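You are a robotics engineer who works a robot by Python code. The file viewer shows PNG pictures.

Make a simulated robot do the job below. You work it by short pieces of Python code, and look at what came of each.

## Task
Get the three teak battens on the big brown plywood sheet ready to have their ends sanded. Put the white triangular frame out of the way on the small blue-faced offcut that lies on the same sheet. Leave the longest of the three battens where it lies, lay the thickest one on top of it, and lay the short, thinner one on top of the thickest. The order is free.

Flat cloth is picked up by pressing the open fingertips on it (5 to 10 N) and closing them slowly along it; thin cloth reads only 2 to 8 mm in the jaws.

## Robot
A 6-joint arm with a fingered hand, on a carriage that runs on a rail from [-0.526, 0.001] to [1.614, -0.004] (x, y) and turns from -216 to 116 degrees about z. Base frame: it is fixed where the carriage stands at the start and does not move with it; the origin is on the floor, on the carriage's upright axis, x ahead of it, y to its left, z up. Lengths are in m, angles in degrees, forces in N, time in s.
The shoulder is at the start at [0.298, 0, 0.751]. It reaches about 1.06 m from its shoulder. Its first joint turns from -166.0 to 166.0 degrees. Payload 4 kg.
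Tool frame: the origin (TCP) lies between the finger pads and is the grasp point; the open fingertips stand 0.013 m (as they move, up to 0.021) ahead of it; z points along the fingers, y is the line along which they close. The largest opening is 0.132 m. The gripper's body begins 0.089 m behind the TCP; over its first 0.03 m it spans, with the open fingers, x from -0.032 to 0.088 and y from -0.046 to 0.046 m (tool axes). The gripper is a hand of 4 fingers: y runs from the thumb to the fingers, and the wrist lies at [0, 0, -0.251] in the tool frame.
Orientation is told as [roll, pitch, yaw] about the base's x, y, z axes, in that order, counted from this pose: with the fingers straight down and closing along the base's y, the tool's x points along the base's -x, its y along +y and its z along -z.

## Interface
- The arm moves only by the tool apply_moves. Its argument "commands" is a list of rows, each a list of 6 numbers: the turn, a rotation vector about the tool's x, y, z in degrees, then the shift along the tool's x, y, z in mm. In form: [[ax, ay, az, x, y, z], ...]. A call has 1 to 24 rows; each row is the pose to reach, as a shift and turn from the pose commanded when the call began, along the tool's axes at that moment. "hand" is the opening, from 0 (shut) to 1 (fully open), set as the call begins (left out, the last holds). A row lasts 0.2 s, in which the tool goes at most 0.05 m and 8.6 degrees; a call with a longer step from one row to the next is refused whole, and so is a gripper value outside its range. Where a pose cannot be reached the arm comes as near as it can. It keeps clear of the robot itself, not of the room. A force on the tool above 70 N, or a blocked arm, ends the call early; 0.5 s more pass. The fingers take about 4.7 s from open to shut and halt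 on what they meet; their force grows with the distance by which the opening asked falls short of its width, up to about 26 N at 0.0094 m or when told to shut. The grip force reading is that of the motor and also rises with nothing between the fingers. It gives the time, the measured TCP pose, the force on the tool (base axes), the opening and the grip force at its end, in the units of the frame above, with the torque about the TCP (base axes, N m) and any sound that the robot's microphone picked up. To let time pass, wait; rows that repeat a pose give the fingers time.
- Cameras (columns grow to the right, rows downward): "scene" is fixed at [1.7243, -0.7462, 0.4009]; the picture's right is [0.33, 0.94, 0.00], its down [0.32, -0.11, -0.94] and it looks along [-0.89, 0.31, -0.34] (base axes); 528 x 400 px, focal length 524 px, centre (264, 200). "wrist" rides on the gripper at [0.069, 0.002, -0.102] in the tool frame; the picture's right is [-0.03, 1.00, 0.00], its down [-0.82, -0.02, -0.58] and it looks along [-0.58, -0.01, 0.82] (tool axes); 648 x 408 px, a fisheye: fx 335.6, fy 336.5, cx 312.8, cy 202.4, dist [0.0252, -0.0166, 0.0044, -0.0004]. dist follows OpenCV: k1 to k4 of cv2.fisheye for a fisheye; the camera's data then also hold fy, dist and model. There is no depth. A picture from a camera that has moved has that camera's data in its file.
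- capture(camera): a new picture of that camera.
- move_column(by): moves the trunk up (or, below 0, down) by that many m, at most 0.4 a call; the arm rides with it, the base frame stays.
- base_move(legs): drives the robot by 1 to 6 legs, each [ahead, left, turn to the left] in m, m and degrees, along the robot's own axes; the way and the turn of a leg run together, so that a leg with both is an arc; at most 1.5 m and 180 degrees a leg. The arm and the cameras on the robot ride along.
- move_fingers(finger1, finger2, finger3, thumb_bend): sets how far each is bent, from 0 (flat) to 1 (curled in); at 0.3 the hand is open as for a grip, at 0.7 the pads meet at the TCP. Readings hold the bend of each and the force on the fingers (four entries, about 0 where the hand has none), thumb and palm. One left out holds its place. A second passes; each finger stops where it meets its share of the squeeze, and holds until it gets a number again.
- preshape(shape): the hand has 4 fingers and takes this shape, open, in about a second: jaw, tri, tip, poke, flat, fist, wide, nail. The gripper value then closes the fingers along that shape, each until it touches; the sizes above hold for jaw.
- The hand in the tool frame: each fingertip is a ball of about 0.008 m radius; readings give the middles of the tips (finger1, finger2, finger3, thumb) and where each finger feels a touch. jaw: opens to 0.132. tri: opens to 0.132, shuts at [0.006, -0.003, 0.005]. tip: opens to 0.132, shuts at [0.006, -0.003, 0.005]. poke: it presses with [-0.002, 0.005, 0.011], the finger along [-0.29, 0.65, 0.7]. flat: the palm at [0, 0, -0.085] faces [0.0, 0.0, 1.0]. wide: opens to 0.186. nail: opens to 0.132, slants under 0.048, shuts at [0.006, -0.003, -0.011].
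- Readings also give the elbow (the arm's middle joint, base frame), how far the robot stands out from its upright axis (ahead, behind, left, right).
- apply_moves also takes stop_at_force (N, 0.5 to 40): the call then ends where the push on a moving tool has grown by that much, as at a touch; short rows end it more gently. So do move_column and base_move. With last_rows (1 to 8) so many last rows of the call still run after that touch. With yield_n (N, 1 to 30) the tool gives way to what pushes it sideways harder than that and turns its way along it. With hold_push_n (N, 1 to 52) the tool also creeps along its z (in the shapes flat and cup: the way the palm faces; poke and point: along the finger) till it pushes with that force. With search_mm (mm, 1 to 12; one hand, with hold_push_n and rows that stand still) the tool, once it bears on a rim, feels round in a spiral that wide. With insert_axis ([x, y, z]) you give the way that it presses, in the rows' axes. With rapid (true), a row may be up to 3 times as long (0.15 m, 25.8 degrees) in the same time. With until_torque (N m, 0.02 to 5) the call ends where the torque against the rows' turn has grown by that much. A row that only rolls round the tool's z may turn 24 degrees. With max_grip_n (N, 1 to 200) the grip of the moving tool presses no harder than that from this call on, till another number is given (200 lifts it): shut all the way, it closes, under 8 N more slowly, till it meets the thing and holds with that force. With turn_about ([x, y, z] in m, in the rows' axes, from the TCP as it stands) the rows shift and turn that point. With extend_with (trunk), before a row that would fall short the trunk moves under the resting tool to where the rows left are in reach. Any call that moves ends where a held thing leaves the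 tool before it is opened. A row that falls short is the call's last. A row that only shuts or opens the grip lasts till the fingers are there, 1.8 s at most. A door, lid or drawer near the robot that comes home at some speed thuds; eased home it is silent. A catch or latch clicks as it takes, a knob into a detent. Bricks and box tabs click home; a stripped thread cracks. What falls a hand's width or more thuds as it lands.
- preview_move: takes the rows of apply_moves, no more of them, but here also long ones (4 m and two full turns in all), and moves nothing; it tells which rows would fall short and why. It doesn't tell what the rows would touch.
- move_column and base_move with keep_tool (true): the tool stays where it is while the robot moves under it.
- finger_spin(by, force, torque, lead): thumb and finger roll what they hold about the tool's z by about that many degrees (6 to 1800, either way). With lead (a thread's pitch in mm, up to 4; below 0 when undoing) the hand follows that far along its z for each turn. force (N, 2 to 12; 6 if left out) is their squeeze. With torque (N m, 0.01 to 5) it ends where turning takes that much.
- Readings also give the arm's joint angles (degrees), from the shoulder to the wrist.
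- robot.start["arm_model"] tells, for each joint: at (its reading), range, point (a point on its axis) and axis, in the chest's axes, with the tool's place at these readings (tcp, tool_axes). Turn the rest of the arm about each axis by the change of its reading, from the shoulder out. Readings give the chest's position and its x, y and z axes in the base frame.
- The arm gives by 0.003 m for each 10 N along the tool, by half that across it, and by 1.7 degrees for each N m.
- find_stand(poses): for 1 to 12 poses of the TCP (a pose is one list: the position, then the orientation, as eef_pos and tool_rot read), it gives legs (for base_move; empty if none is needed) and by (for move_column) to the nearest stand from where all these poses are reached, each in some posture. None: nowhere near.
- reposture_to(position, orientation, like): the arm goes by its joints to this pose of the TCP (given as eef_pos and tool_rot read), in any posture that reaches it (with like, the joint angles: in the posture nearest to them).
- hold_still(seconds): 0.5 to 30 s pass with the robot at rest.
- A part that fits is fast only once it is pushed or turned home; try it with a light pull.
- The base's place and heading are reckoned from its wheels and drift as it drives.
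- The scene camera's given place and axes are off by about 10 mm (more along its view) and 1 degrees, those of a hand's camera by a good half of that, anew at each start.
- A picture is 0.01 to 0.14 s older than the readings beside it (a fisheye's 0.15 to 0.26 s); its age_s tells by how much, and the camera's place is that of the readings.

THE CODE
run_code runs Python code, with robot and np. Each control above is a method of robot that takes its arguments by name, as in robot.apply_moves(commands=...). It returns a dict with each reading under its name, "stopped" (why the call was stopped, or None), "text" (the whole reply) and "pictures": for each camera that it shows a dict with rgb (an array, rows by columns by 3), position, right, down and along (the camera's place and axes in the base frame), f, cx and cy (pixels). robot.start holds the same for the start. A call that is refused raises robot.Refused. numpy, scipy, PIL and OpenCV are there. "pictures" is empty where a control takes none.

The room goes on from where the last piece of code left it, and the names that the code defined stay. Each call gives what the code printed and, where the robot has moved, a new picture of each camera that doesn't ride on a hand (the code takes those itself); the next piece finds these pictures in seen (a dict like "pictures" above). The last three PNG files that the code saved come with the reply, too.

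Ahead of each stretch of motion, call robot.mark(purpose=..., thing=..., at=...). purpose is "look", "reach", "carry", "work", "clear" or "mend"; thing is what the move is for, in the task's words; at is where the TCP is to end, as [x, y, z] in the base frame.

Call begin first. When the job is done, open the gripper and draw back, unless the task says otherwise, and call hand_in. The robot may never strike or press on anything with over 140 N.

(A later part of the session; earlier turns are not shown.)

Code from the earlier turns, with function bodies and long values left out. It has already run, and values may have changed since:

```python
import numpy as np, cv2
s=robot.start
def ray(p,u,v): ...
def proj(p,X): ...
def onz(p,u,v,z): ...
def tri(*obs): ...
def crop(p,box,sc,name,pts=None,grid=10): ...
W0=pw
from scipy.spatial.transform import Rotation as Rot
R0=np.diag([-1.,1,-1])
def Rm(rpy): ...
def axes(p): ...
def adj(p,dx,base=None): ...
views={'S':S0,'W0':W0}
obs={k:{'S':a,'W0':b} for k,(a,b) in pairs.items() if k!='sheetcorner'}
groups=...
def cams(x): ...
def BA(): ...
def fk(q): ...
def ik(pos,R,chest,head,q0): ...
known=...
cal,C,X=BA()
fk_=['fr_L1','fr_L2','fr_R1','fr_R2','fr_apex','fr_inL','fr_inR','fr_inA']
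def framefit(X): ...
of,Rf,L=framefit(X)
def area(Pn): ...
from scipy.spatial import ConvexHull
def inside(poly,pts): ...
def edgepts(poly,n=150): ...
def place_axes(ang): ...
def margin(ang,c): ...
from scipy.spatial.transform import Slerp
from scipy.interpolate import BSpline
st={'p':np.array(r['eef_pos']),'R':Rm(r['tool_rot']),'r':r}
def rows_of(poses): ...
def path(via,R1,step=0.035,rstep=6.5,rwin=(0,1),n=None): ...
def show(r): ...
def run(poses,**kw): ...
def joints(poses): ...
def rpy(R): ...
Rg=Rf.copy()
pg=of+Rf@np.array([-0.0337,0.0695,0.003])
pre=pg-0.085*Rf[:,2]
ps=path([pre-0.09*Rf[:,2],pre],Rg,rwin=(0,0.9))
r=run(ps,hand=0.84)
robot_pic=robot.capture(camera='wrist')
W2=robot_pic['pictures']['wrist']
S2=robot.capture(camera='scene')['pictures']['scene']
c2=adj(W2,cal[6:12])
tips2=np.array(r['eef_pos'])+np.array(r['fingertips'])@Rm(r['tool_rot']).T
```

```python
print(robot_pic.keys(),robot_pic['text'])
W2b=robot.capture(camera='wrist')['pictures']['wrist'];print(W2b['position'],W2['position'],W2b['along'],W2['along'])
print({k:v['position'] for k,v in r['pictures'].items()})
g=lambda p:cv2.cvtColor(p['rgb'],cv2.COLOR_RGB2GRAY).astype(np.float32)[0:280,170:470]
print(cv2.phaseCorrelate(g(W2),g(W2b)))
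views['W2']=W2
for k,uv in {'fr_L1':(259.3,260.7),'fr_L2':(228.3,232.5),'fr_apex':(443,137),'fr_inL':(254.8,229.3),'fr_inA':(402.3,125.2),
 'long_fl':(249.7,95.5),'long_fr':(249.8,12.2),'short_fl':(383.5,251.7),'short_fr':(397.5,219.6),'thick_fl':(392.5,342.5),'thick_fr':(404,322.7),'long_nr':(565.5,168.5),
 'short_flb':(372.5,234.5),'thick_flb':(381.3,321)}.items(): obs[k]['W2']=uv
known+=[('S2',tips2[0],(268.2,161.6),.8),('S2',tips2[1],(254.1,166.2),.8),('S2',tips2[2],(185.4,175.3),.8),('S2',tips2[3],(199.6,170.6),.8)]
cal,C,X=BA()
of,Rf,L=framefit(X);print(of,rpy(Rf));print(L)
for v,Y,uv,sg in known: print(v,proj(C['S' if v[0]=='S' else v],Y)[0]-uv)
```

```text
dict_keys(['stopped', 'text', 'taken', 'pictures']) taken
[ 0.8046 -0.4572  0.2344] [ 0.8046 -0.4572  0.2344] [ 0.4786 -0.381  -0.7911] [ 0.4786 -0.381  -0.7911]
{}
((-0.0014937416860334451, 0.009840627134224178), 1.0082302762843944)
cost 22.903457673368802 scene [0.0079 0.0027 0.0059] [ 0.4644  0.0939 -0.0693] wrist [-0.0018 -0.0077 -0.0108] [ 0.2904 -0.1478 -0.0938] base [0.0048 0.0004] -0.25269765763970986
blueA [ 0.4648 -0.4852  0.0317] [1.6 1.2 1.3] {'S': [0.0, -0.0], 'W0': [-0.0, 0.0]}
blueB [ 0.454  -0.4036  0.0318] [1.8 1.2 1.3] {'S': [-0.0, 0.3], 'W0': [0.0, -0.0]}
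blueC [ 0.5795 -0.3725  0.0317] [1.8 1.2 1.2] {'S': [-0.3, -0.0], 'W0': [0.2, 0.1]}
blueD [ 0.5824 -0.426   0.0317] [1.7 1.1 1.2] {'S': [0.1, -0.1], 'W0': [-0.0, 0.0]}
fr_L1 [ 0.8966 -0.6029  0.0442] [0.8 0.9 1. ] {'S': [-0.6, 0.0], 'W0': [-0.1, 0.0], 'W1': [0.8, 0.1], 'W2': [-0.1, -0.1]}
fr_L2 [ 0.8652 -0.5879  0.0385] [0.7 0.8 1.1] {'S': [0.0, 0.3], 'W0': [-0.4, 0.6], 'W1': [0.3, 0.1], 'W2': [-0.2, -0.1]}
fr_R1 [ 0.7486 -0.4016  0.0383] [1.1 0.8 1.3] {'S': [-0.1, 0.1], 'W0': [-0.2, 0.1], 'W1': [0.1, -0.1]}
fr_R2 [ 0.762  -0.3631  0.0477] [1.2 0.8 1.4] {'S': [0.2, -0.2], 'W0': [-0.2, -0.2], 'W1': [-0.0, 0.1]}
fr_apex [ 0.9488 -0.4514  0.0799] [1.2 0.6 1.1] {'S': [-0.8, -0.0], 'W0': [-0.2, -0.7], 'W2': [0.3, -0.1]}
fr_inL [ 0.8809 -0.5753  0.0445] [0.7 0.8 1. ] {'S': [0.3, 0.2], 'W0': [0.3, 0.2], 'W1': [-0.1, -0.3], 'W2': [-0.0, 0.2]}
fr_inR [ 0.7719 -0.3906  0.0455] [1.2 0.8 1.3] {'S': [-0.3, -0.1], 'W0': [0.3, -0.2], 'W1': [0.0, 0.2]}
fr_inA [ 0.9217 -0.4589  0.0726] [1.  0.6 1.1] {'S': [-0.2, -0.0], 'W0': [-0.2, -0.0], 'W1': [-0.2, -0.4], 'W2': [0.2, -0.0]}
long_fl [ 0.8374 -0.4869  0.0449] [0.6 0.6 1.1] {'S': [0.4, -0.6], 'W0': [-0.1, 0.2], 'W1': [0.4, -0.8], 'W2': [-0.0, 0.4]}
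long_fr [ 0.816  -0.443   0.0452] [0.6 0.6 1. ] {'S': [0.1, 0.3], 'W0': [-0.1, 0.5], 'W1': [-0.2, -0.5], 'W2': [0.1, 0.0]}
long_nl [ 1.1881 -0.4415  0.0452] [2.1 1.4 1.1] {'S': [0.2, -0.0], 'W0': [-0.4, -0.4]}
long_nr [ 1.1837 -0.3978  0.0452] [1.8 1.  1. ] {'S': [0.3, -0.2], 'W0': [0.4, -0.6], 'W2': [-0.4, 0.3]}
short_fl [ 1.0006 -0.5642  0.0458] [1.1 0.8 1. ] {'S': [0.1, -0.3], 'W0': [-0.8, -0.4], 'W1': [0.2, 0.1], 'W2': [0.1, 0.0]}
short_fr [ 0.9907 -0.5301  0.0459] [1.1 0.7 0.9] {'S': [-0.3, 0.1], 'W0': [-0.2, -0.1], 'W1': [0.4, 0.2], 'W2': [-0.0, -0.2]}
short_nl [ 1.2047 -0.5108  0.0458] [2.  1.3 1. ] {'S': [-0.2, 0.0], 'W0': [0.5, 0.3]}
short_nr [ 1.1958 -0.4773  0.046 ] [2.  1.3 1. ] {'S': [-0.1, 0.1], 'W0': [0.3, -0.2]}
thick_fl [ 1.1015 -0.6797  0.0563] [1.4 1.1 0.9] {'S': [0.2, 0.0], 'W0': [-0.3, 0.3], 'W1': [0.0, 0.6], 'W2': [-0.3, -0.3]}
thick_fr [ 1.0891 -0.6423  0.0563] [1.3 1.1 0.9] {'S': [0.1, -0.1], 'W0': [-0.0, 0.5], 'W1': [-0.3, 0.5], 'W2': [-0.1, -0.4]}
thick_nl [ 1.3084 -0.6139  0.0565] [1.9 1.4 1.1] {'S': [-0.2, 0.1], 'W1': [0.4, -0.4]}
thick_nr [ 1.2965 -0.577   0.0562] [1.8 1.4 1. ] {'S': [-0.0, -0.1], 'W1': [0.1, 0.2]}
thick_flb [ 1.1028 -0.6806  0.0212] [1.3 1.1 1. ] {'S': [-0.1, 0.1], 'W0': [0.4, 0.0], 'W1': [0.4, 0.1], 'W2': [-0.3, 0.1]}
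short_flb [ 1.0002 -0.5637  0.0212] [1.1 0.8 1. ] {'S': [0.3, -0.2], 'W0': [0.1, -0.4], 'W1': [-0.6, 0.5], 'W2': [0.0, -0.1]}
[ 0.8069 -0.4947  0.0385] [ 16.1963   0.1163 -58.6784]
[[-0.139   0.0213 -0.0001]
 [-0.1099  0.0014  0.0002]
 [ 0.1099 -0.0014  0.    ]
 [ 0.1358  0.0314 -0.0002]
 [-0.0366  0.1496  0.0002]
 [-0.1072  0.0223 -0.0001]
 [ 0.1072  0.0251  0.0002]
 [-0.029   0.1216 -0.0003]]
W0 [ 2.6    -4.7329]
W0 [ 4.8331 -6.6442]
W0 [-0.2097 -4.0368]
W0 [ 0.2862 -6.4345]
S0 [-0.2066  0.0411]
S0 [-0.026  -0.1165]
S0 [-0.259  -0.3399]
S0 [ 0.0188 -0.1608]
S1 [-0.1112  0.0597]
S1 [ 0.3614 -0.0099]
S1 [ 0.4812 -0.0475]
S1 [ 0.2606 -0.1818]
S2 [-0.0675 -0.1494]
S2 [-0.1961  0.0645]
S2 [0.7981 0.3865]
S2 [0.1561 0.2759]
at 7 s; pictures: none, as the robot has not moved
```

```python
Rg=Rf@Rot.from_euler('x',1.0,degrees=True).as_matrix();print(rpy(Rg))
assert rpy(Rg)[0]<rpy(Rf)[0]
pg=of+Rf@np.array([-0.033,0.069,0.0042])
robot.mark(purpose='reach',thing='white triangular frame',at=pg.tolist())
r=run(path([pg],Rg,step=0.02,rwin=(0,0.5)))
W3=robot.capture(camera='wrist')['pictures']['wrist'];c3=adj(W3,cal[6:12])
crop(W3,(0,0,648,408),2,'a.png',pts=proj(c3,list(X.values())),grid=0)
S3=robot.capture(camera='scene')['pictures']['scene'];crop(S3,(165,155,300,260),9,'b.png',grid=0)
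```

```text
[ 15.1963   0.1163 -58.6784]
time_s: 8.4
eef_pos: [0.8827, -0.4897, 0.0547]
tool_rot: [15.2, 0.2, -58.5]
ft_force: [-1.0, 0.5, -0.6]
ft_torque: [0.03, 0.01, -0.01]
gripper_width: 0.1586
grasp_force: 0.1
shape: wide
bend: [0.19, 0.19, 0.18, 0.11]
finger forces: [0.1, 0.0, 0.1, 0.0, 0.1, 0.1]
fingertips: [[0.0184, 0.0864, -0.002], [-0.0176, 0.0854, -0.0017], [-0.0175, -0.0866, -0.0019], [0.0176, -0.0865, -0.0031]]
joint angles: [58.2, 95.2, 0.0, 97.5, -69.6, -14.0, -51.3]
elbow: [0.827, -0.5673, 0.6732]
joints allow a turn about the tool's z of: [220.0, -120.0]
trunk travel left (down, up): [-0.066, 0.562]
robot x, y, heading: [0.5604, -0.003, -29.7]
stands out: [1.186, 1.203, 0.751, 0.761]
chest position: [0.8138, -0.1496, 0.7516]
chest axes: [[0.8681, -0.4964, 0.0], [0.4964, 0.8681, 0.0], [0.0, 0.0, 1.0]]
cmd-meas [-0.001   0.0018 -0.0011] [-0.0734 -0.0404 -0.1784]
at 8 s; pictures: scene, a.png, b.png
```

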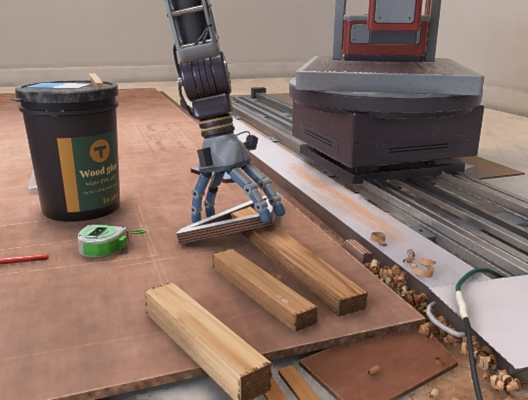

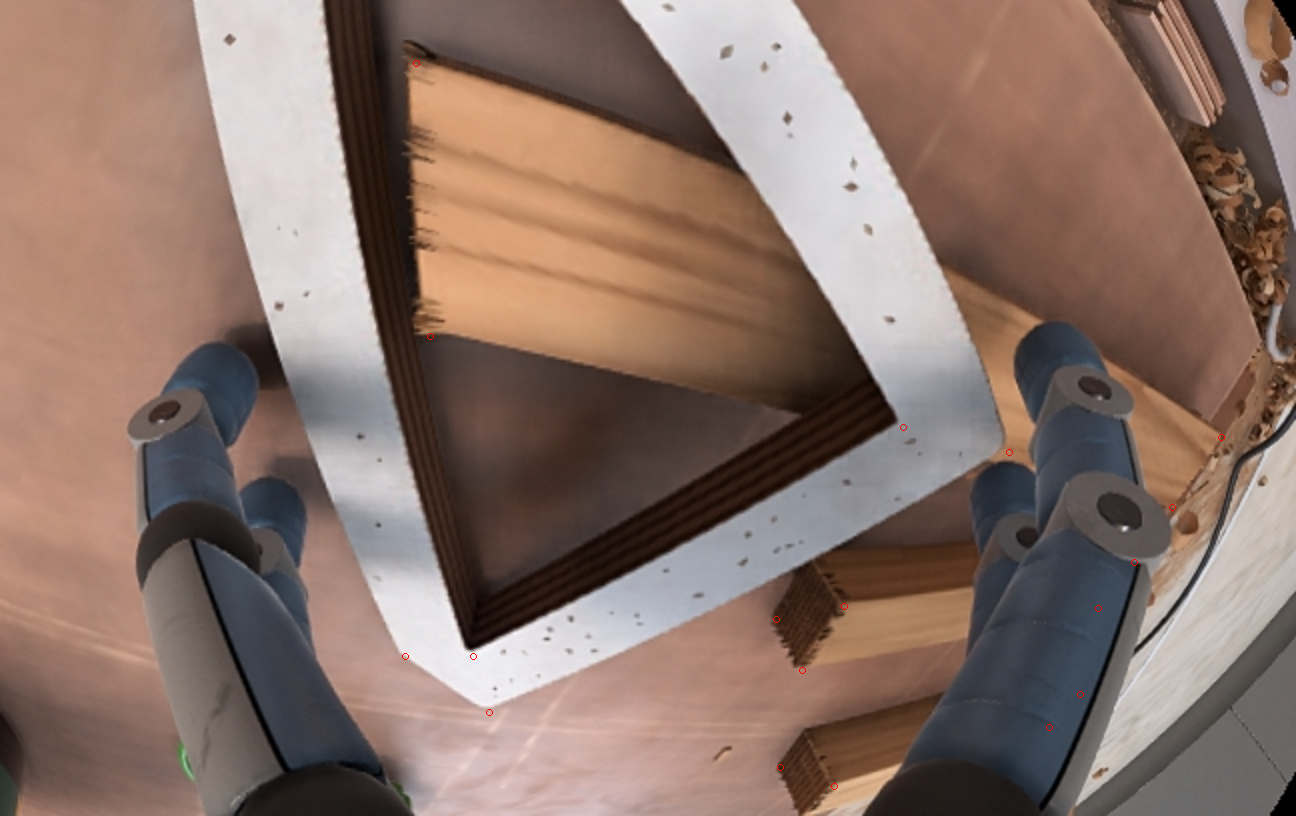

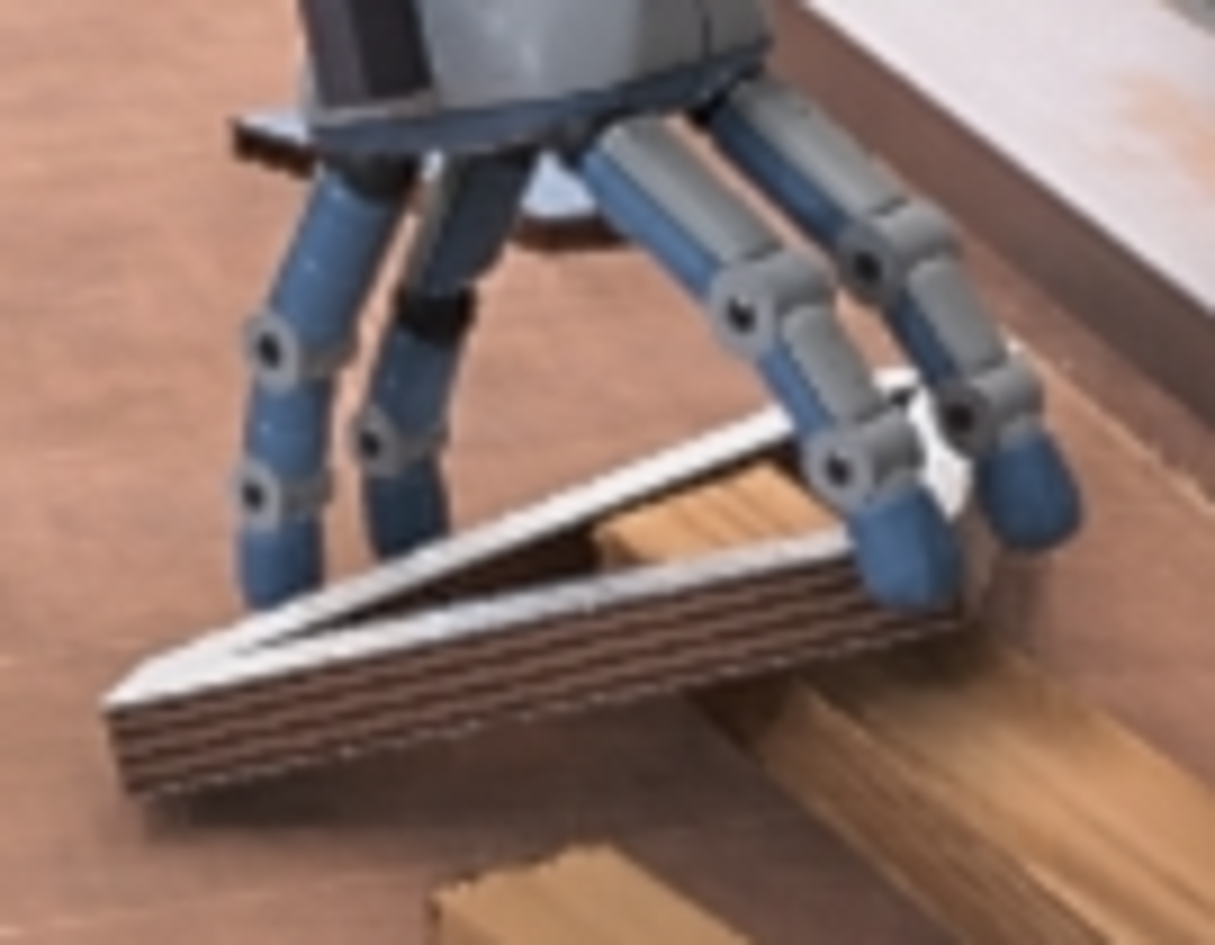

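```python
r=run([(st['p'],st['R'])],hand=0.0,max_grip_n=18)
W4=robot.capture(camera='wrist')['pictures']['wrist'];c4=adj(W4,cal[6:12])
crop(W4,(0,0,648,408),2,'a.png',pts=proj(c4,list(X.values())),grid=0)
S4=robot.capture(camera='scene')['pictures']['scene'];crop(S4,(165,155,300,260),9,'b.png',grid=0)
```

```text
time_s: 10.3
eef_pos: [0.8826, -0.4899, 0.0548]
tool_rot: [15.1, 0.1, -58.5]
ft_force: [0.5, 0.7, 1.8]
mean force: [-0.13, -0.03, 0.56]
ft_torque: [-0.06, 0.09, -0.02]
gripper_width: 0.1309
grasp_force: 18.1
shape: wide
bend: [0.28, 0.35, 0.3, 0.31]
finger forces: [19.6, 15.0, 15.1, 0.0, 17.2, 0.0]
fingertips: [[0.0181, 0.0747, 0.0033], [-0.0176, 0.0654, 0.0074], [-0.0181, -0.0741, 0.0047], [0.0185, -0.0752, 0.0043]]
touch: [[0.0161, 0.0706, -0.0036], [-0.0144, 0.063, 0.0029], [-0.018, -0.0691, -0.002], [0.0177, -0.0692, -0.0017]]
joint angles: [58.1, 95.2, 0.0, 97.6, -69.0, -14.0, -51.9]
elbow: [0.827, -0.5673, 0.6732]
joints allow a turn about the tool's z of: [220.0, -120.0]
trunk travel left (down, up): [-0.066, 0.562]
robot x, y, heading: [0.5604, -0.003, -29.7]
stands out: [1.186, 1.203, 0.751, 0.761]
chest position: [0.8138, -0.1496, 0.7516]
chest axes: [[0.8681, -0.4964, 0.0], [0.4964, 0.8681, 0.0], [0.0, 0.0, 1.0]]
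cmd-meas [-0.0009  0.002  -0.0012] [ 0.0641 -0.0737 -0.1786]
at 10 s; pictures: scene, a.png, b.png
```

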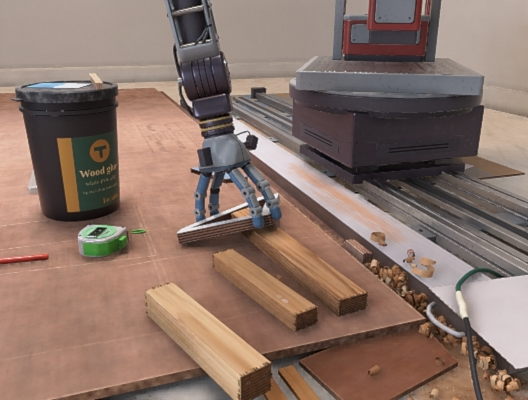

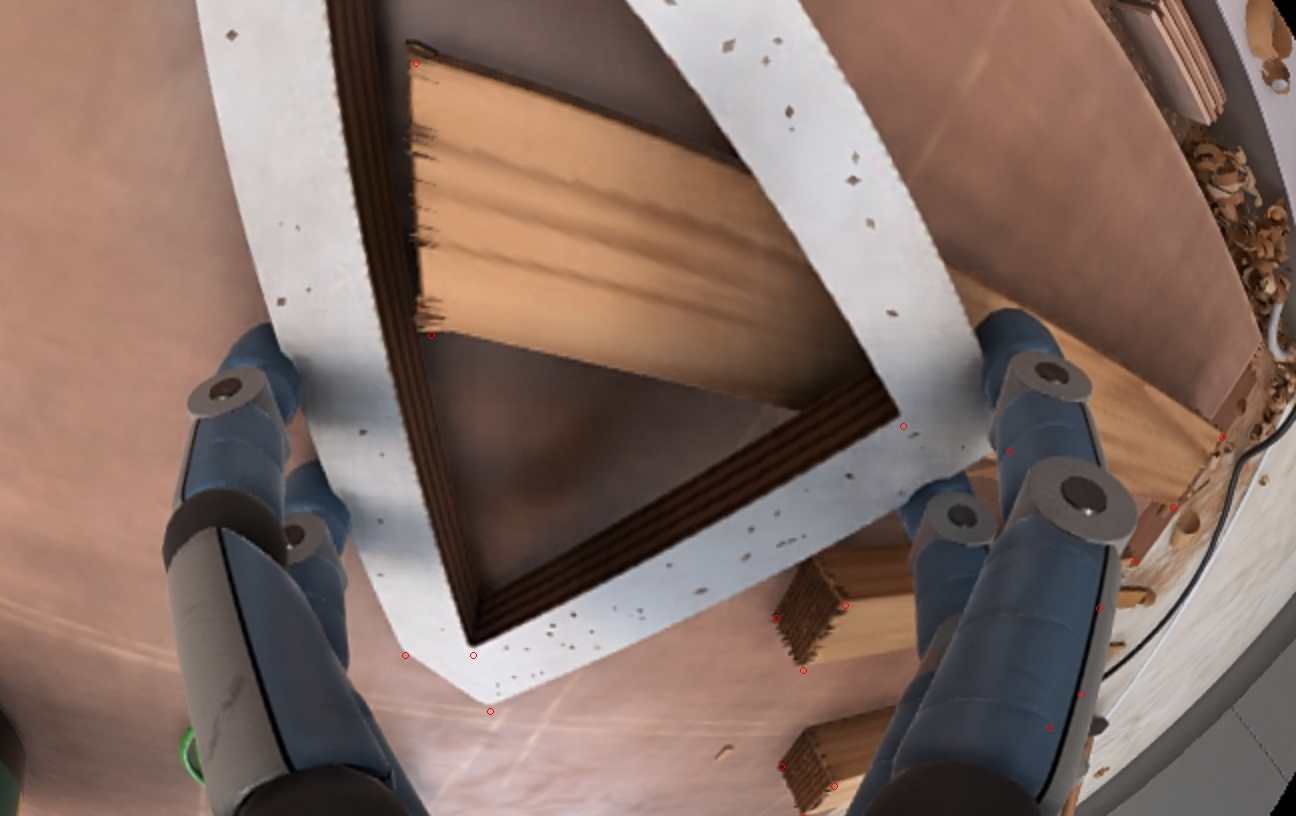

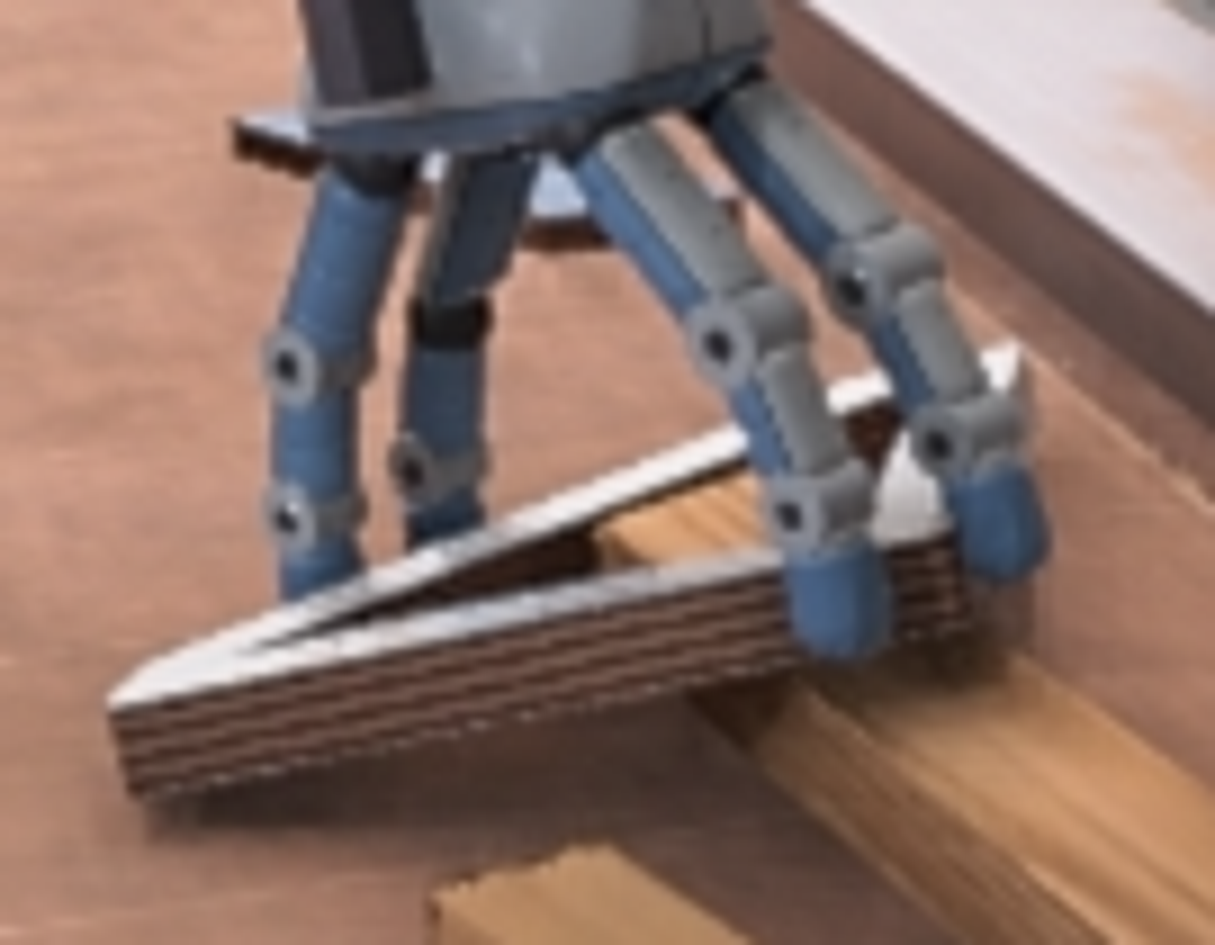

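```python
B=np.array([X[k][:2] for k in groups[0]]);Ab,cb=area(B)
A1,c1=area(L[:5]);A2,c2_=area(L[5:]);com=(A1*c1-A2*c2_)/(A1-A2)
ANG=26
Rft=Rm([0,0,ANG-90]);oft=np.array([*(cb+[-0.008,-0.002]),0.0317+0.018])-Rft@np.array([*com,0])
Rt=Rm(r['tool_rot']);pt=np.array(r['eef_pos'])
Rp=Rft@Rf.T@Rt;pp=oft+Rft@Rf.T@(pt-of);print(pp,rpy(Rp))
robot.mark(purpose='carry',thing='white triangular frame',at=pp.tolist())
r=run(path([st['p']-0.05*Rf[:,2]],st['R'],step=0.014))
W5=robot.capture(camera='wrist')['pictures']['wrist']
crop(W5,(0,0,648,408),2,'a.png',grid=0)
S5=robot.capture(camera='scene')['pictures']['scene'];crop(S5,(150,130,300,260),8,'b.png',grid=0)
```

```text
[ 0.5383 -0.4437  0.0467] [ -1.0966   0.0341 -63.8241]
time_s: 11.7
eef_pos: [0.8713, -0.4966, 0.1025]
tool_rot: [15.4, 0.2, -58.6]
ft_force: [-0.2, -0.6, -1.3]
ft_torque: [-0.01, -0.06, 0.03]
gripper_width: 0.1309
grasp_force: 18.4
shape: wide
bend: [0.28, 0.35, 0.3, 0.31]
finger forces: [20.4, 15.3, 15.5, 0.0, 18.1, 0.1]
fingertips: [[0.0181, 0.0747, 0.0033], [-0.0176, 0.0654, 0.0074], [-0.0181, -0.0741, 0.0047], [0.0185, -0.0752, 0.0043]]
touch: [[0.0152, 0.0708, -0.004], [-0.0146, 0.0632, 0.0049], [-0.0179, -0.069, -0.0006], [0.0191, -0.0689, -0.0002]]
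joint angles: [60.0, 88.7, 0.0, 104.0, -70.8, -13.8, -51.9]
elbow: [0.8176, -0.5775, 0.7213]
joints allow a turn about the tool's z of: [220.0, -120.0]
trunk travel left (down, up): [-0.066, 0.562]
robot x, y, heading: [0.5604, -0.003, -29.7]
stands out: [1.186, 1.203, 0.751, 0.761]
chest position: [0.8138, -0.1496, 0.7516]
chest axes: [[0.8681, -0.4964, 0.0], [0.4964, 0.8681, 0.0], [0.0, 0.0, 1.0]]
cmd-meas [-0.0015  0.0014 -0.0009] [-0.1775  0.1304 -0.0778]
at 12 s; pictures: scene, a.png, b.png
```

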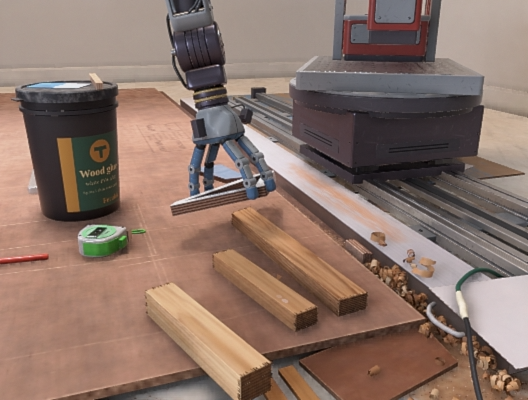

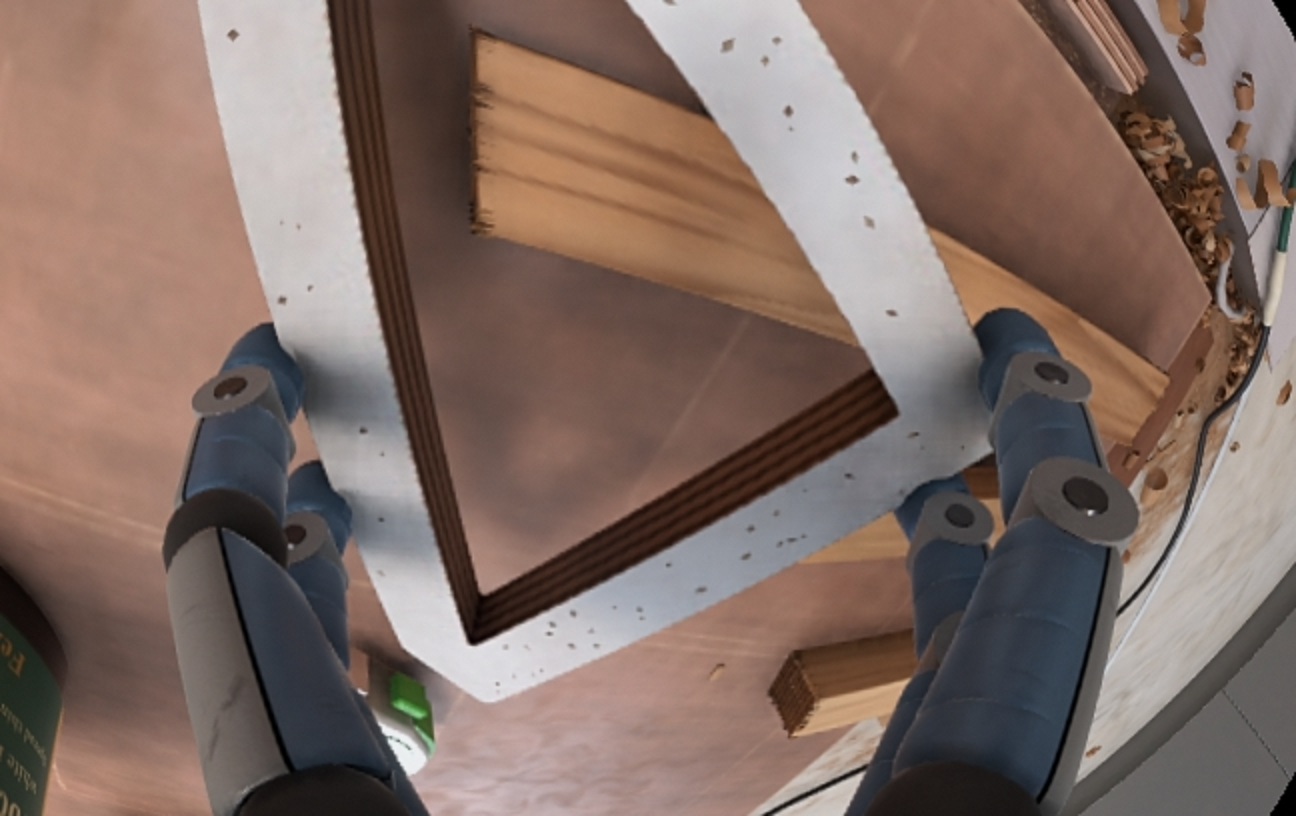

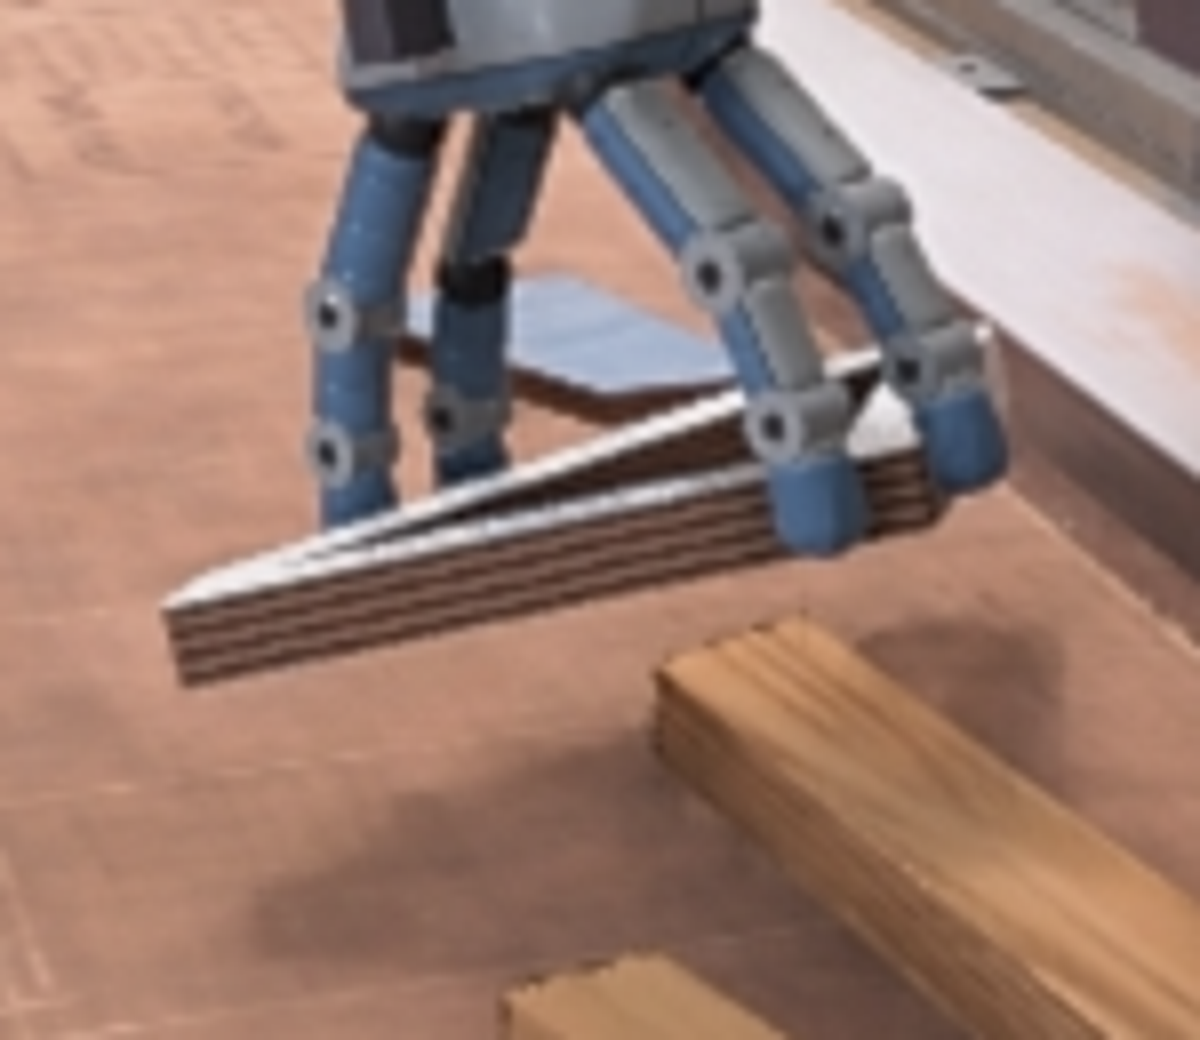

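```python
gW=cv2.cvtColor(W0['rgb'],cv2.COLOR_RGB2GRAY).astype(float)
es=[]
for v in(100,140,180,220):
    row=gW[v-1:v+2,380:440].mean(0);i=np.argmax(np.diff(row));es.append((380+i+.5,v))
print(es)
o,d1=ray(C['S'],254,154.5);o,d2=ray(C['S'],299,189);n=np.cross(d1,d2)
for u,v in es:
    o2,d=ray(C['W0'],u,v);print(o2+d*((o-o2)@n)/(d@n))
print('sheet edge',onz(C['S'],235,155,0.021),onz(C['S'],278,192,0.021))
print(oft+L@Rft.T)
pts=oft+L@Rft.T
crop(W0,(200,80,460,280),5,'a.png',pts=proj(C['W0'],np.vstack([edgepts(pts[:5],20),edgepts(pts[5:],20)])-[0,0,0.018]),grid=20)
```

```text
[(np.float64(415.5), 100), (np.float64(410.5), 140), (np.float64(405.5), 180), (np.float64(399.5), 220)]
[ 0.3893 -0.2963  0.0356]
[ 0.4432 -0.2975  0.0362]
[ 0.5038 -0.2972  0.0357]
[ 0.5738 -0.2974  0.0354]
sheet edge [ 0.3414 -0.331   0.021 ] [ 0.6866 -0.3339  0.021 ]
[[ 0.5409 -0.5579  0.0498]
 [ 0.5102 -0.5405  0.0495]
 [ 0.4113 -0.3442  0.0497]
 [ 0.4294 -0.3065  0.0499]
 [ 0.6113 -0.4097  0.0495]
 [ 0.5278 -0.529   0.0498]
 [ 0.4364 -0.3349  0.0495]
 [ 0.5828 -0.415   0.05  ]]
at 12 s; pictures: a.png
```

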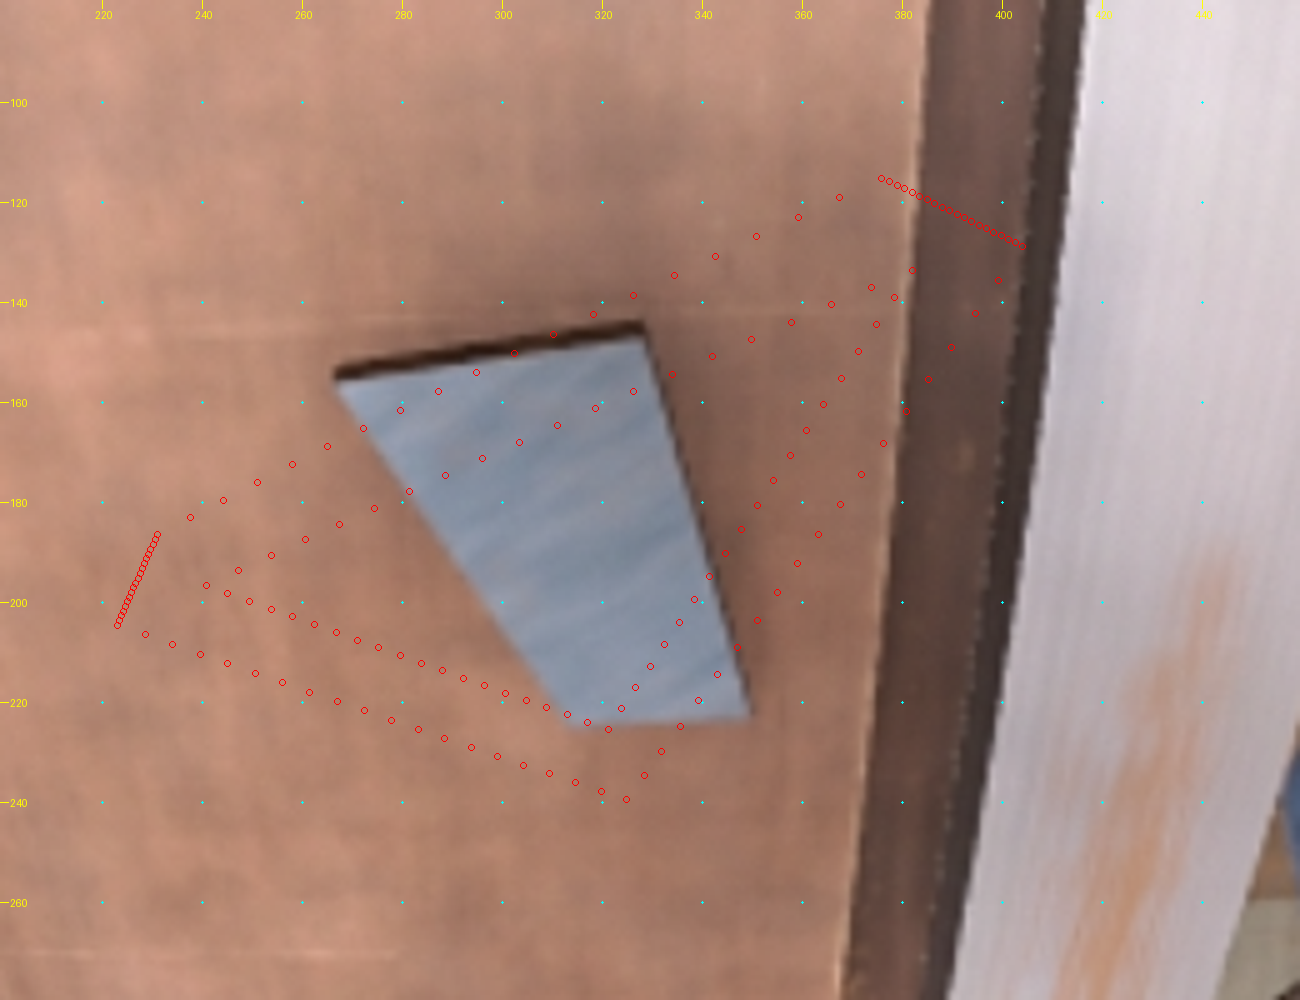

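```python
ho=ConvexHull(L[:5,:2]).equations;hi=ConvexHull(L[5:,:2]).equations;Bp=edgepts(B,100)
ANG=28;cc=cb+[-0.011,-0.005];print(margin(ANG,cc),[round(margin(ANG,cc+d),3) for d in([.005,0],[-.005,0],[0,.005],[0,-.005])])
Rft=Rm([0,0,ANG-90]);oft=np.array([*cc,0.0317+0.018])-Rft@np.array([*com,0])
Rp=Rft@Rf.T@Rg;pp=oft+Rft@Rf.T@(pt-of)-0.002*Rft[:,0];print(pp,rpy(Rp),oft+L[3]@Rft.T)
robot.mark(purpose='carry',thing='white triangular frame',at=pp.tolist())
ps=path([st['p']+[-0.05,0,0.02],pp+[0.02,0,0.07],pp+[0,0,0.016]],Rp,step=0.035,rwin=(0,0.85))
joints(ps)
pv=robot.preview_move(commands=rows_of(ps))['text'];print(pv)
assert 'every row is in reach' in pv
r=run(ps)
W6=robot.capture(camera='wrist')['pictures']['wrist'];c6=adj(W6,cal[6:12])
crop(W6,(0,0,648,408),2,'a.png',pts=proj(c6,edgepts(np.array([X[k] for k in groups[0]]),8)),grid=0)
S6=robot.capture(camera='scene')['pictures']['scene'];crop(S6,(150,110,300,210),8,'b.png',grid=0)
```

```text
0.03292763714533735 [np.float64(0.031), np.float64(0.035), np.float64(0.031), np.float64(0.028)]
[ 0.5368 -0.4473  0.0467] [ -1.   0. -62.] [ 0.4223 -0.3123  0.0499]
[ 0.8616 -0.4951  0.1046] [ 61.  88.   0. 105. -69. -13. -55.] 0.0
[ 0.8429 -0.494   0.1095] [ 64.  88.   0. 106. -64. -13. -62.] 0.0
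[ 0.8135 -0.491   0.1145] [ 67.  87.   0. 107. -55. -12. -74.] 0.0
[ 0.7795 -0.4865  0.1176] [ 72.  86.   0. 109. -44. -11. -89.] 0.0
[ 0.7455 -0.4812  0.1191] [  76.   86.   -0.  109.  -32.  -11. -104.] 0.0
[ 0.7116 -0.4755  0.1194] [  81.   86.    0.  110.  -22.  -11. -119.] 0.0
[ 0.6777 -0.4694  0.1189] [  85.   86.    0.  110.  -13.  -12. -131.] 0.0
[ 0.6438 -0.4633  0.1165] [  90.   86.    0.  109.   -7.  -12. -142.] 0.0
[ 0.6103 -0.4575  0.1112] [  94.   87.    0.  107.   -2.  -13. -150.] 0.0
[ 0.5779 -0.4523  0.1011] [  98.   88.   -0.  105.    1.  -14. -157.] 0.0
[ 0.5527 -0.4487  0.0855] [ 101.   90.   -0.  101.    2.  -12. -161.] 0.0
[ 0.5405 -0.4475  0.0706] [ 103.   92.   -0.   98.    2.  -10. -162.] 0.0
[ 0.5368 -0.4473  0.0627] [ 103.   93.   -0.   96.    2.  -10. -163.] 0.0
every row is in reach
fingertips at the last pose, as now bent (base frame): [[0.596, -0.396, 0.059], [0.604, -0.433, 0.055], [0.48, -0.499, 0.06], [0.463, -0.467, 0.061]]
time_s: 14.6
eef_pos: [0.5355, -0.4478, 0.0638]
tool_rot: [-0.7, 0.3, -62.1]
ft_force: [0.0, -0.7, -0.9]
ft_torque: [-0.01, -0.09, 0.02]
gripper_width: 0.1306
grasp_force: 18.2
shape: wide
bend: [0.28, 0.35, 0.3, 0.31]
finger forces: [21.0, 15.8, 16.1, 0.1, 18.2, 0.0]
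fingertips: [[0.0181, 0.0747, 0.0033], [-0.0176, 0.0654, 0.0074], [-0.0181, -0.0741, 0.0047], [0.0185, -0.0752, 0.0043]]
touch: [[0.0156, 0.0707, -0.0035], [-0.0141, 0.0636, 0.0043], [-0.0179, -0.0691, -0.0014], [0.0179, -0.0701, -0.0014]]
joint angles: [102.9, 92.5, 0.0, 96.1, 2.9, -9.2, -163.4]
elbow: [0.5266, -0.4622, 0.6898]
joints allow a turn about the tool's z of: [330.0, -10.0]
trunk travel left (down, up): [-0.066, 0.562]
robot x, y, heading: [0.5604, -0.003, -29.7]
stands out: [1.186, 1.203, 0.751, 0.761]
chest position: [0.8138, -0.1496, 0.7516]
chest axes: [[0.8681, -0.4964, 0.0], [0.4964, 0.8681, 0.0], [0.0, 0.0, 1.0]]
cmd-meas [ 0.0013  0.0005 -0.0011] [-0.4056  0.1244  0.1008]
at 15 s; pictures: scene, a.png, b.png
```

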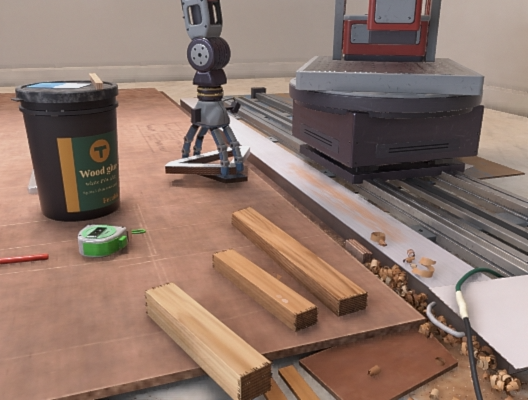

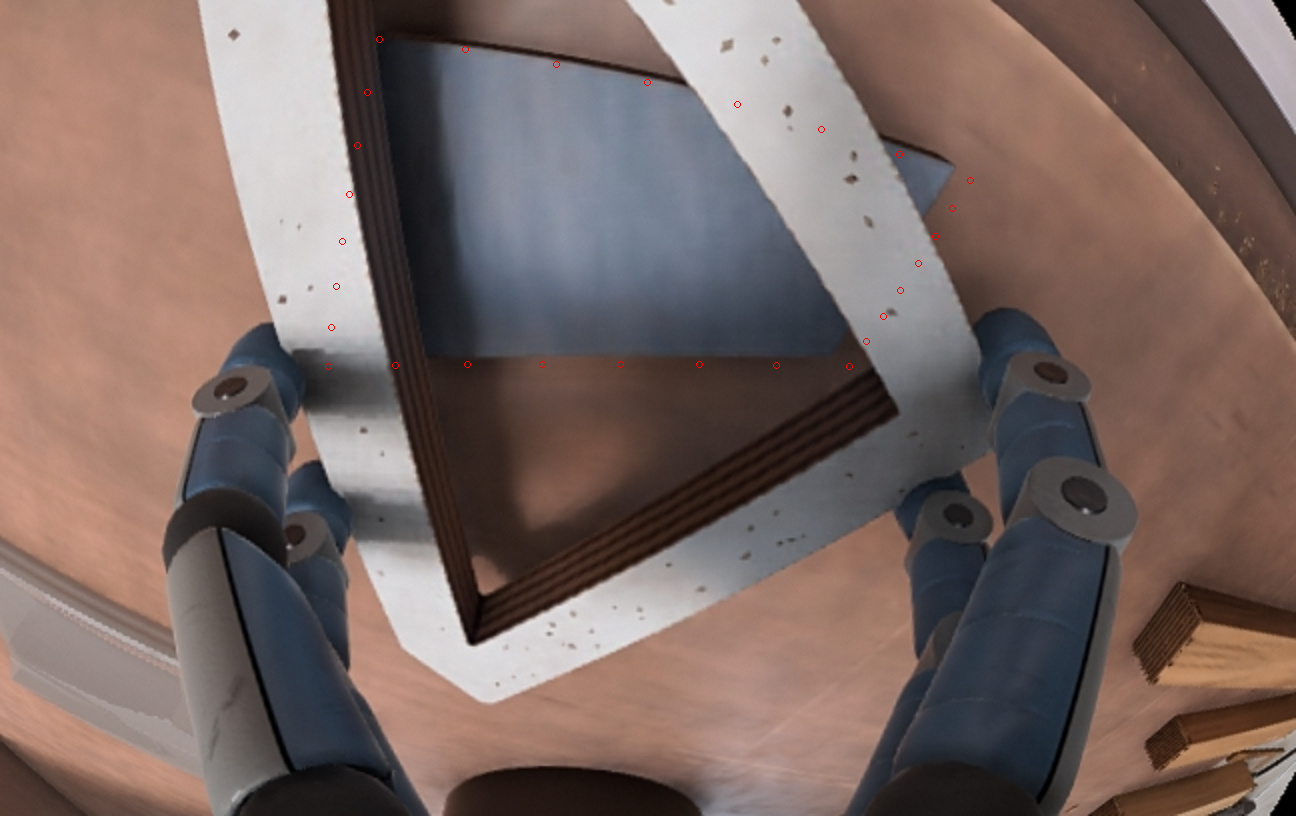

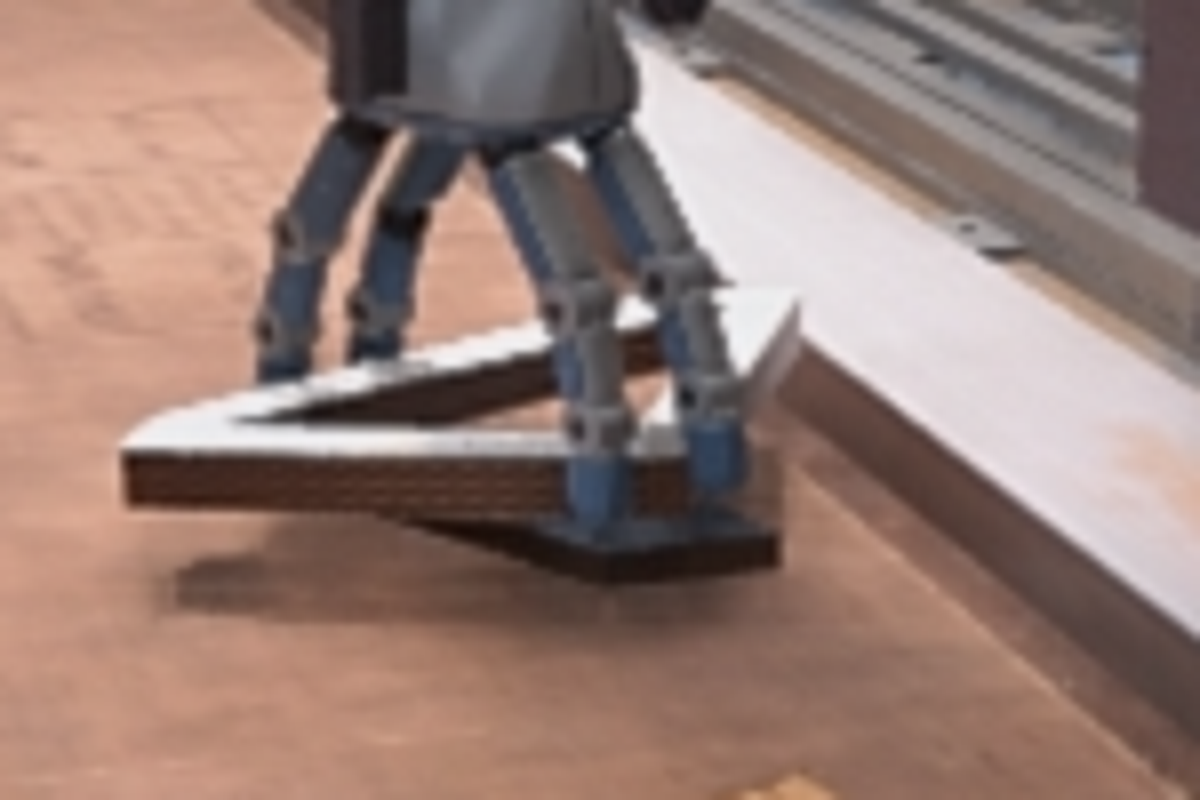

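```python
W6=robot.capture(camera='wrist')['pictures']['wrist'];c6=adj(W6,cal[6:12])
for k,uv in[('blueC',(476,82)),('blueD',(416.5,178))]: print(k,onz(c6,*uv,0.0317)-X[k])
for i,uv in[(0,(244,352.5)),(5,(235,322.5)),(7,(449.5,206))]: print(fk_[i],onz(c6,*uv,0.0668)-(oft+Rft@L[i]))
crop(W6,(520,270,648,408),8,'a.png',pts=proj(c6,[X[k] for k in X if k[:2] in('lo','sh','th')]))
crop(W6,(380,50,520,230),6,'b.png')
print(proj(C['S'],oft+[0,0,0.017]+L@Rft.T))
```

```text
blueC [-0.0058  0.0005  0.    ]
blueD [-0.0052  0.0002  0.    ]
fr_L1 [-0.0023  0.0021  0.017 ]
fr_inL [-0.0026  0.0027  0.017 ]
fr_inA [-0.0027 -0.0014  0.0168]
[[164.8983 164.8558]
 [169.6026 160.994 ]
 [234.5797 144.8182]
 [250.1402 145.0077]
 [235.3222 166.4012]
 [176.0053 162.2643]
 [240.937  146.6732]
 [229.2456 163.3136]]
at 15 s; pictures: a.png, b.png
```

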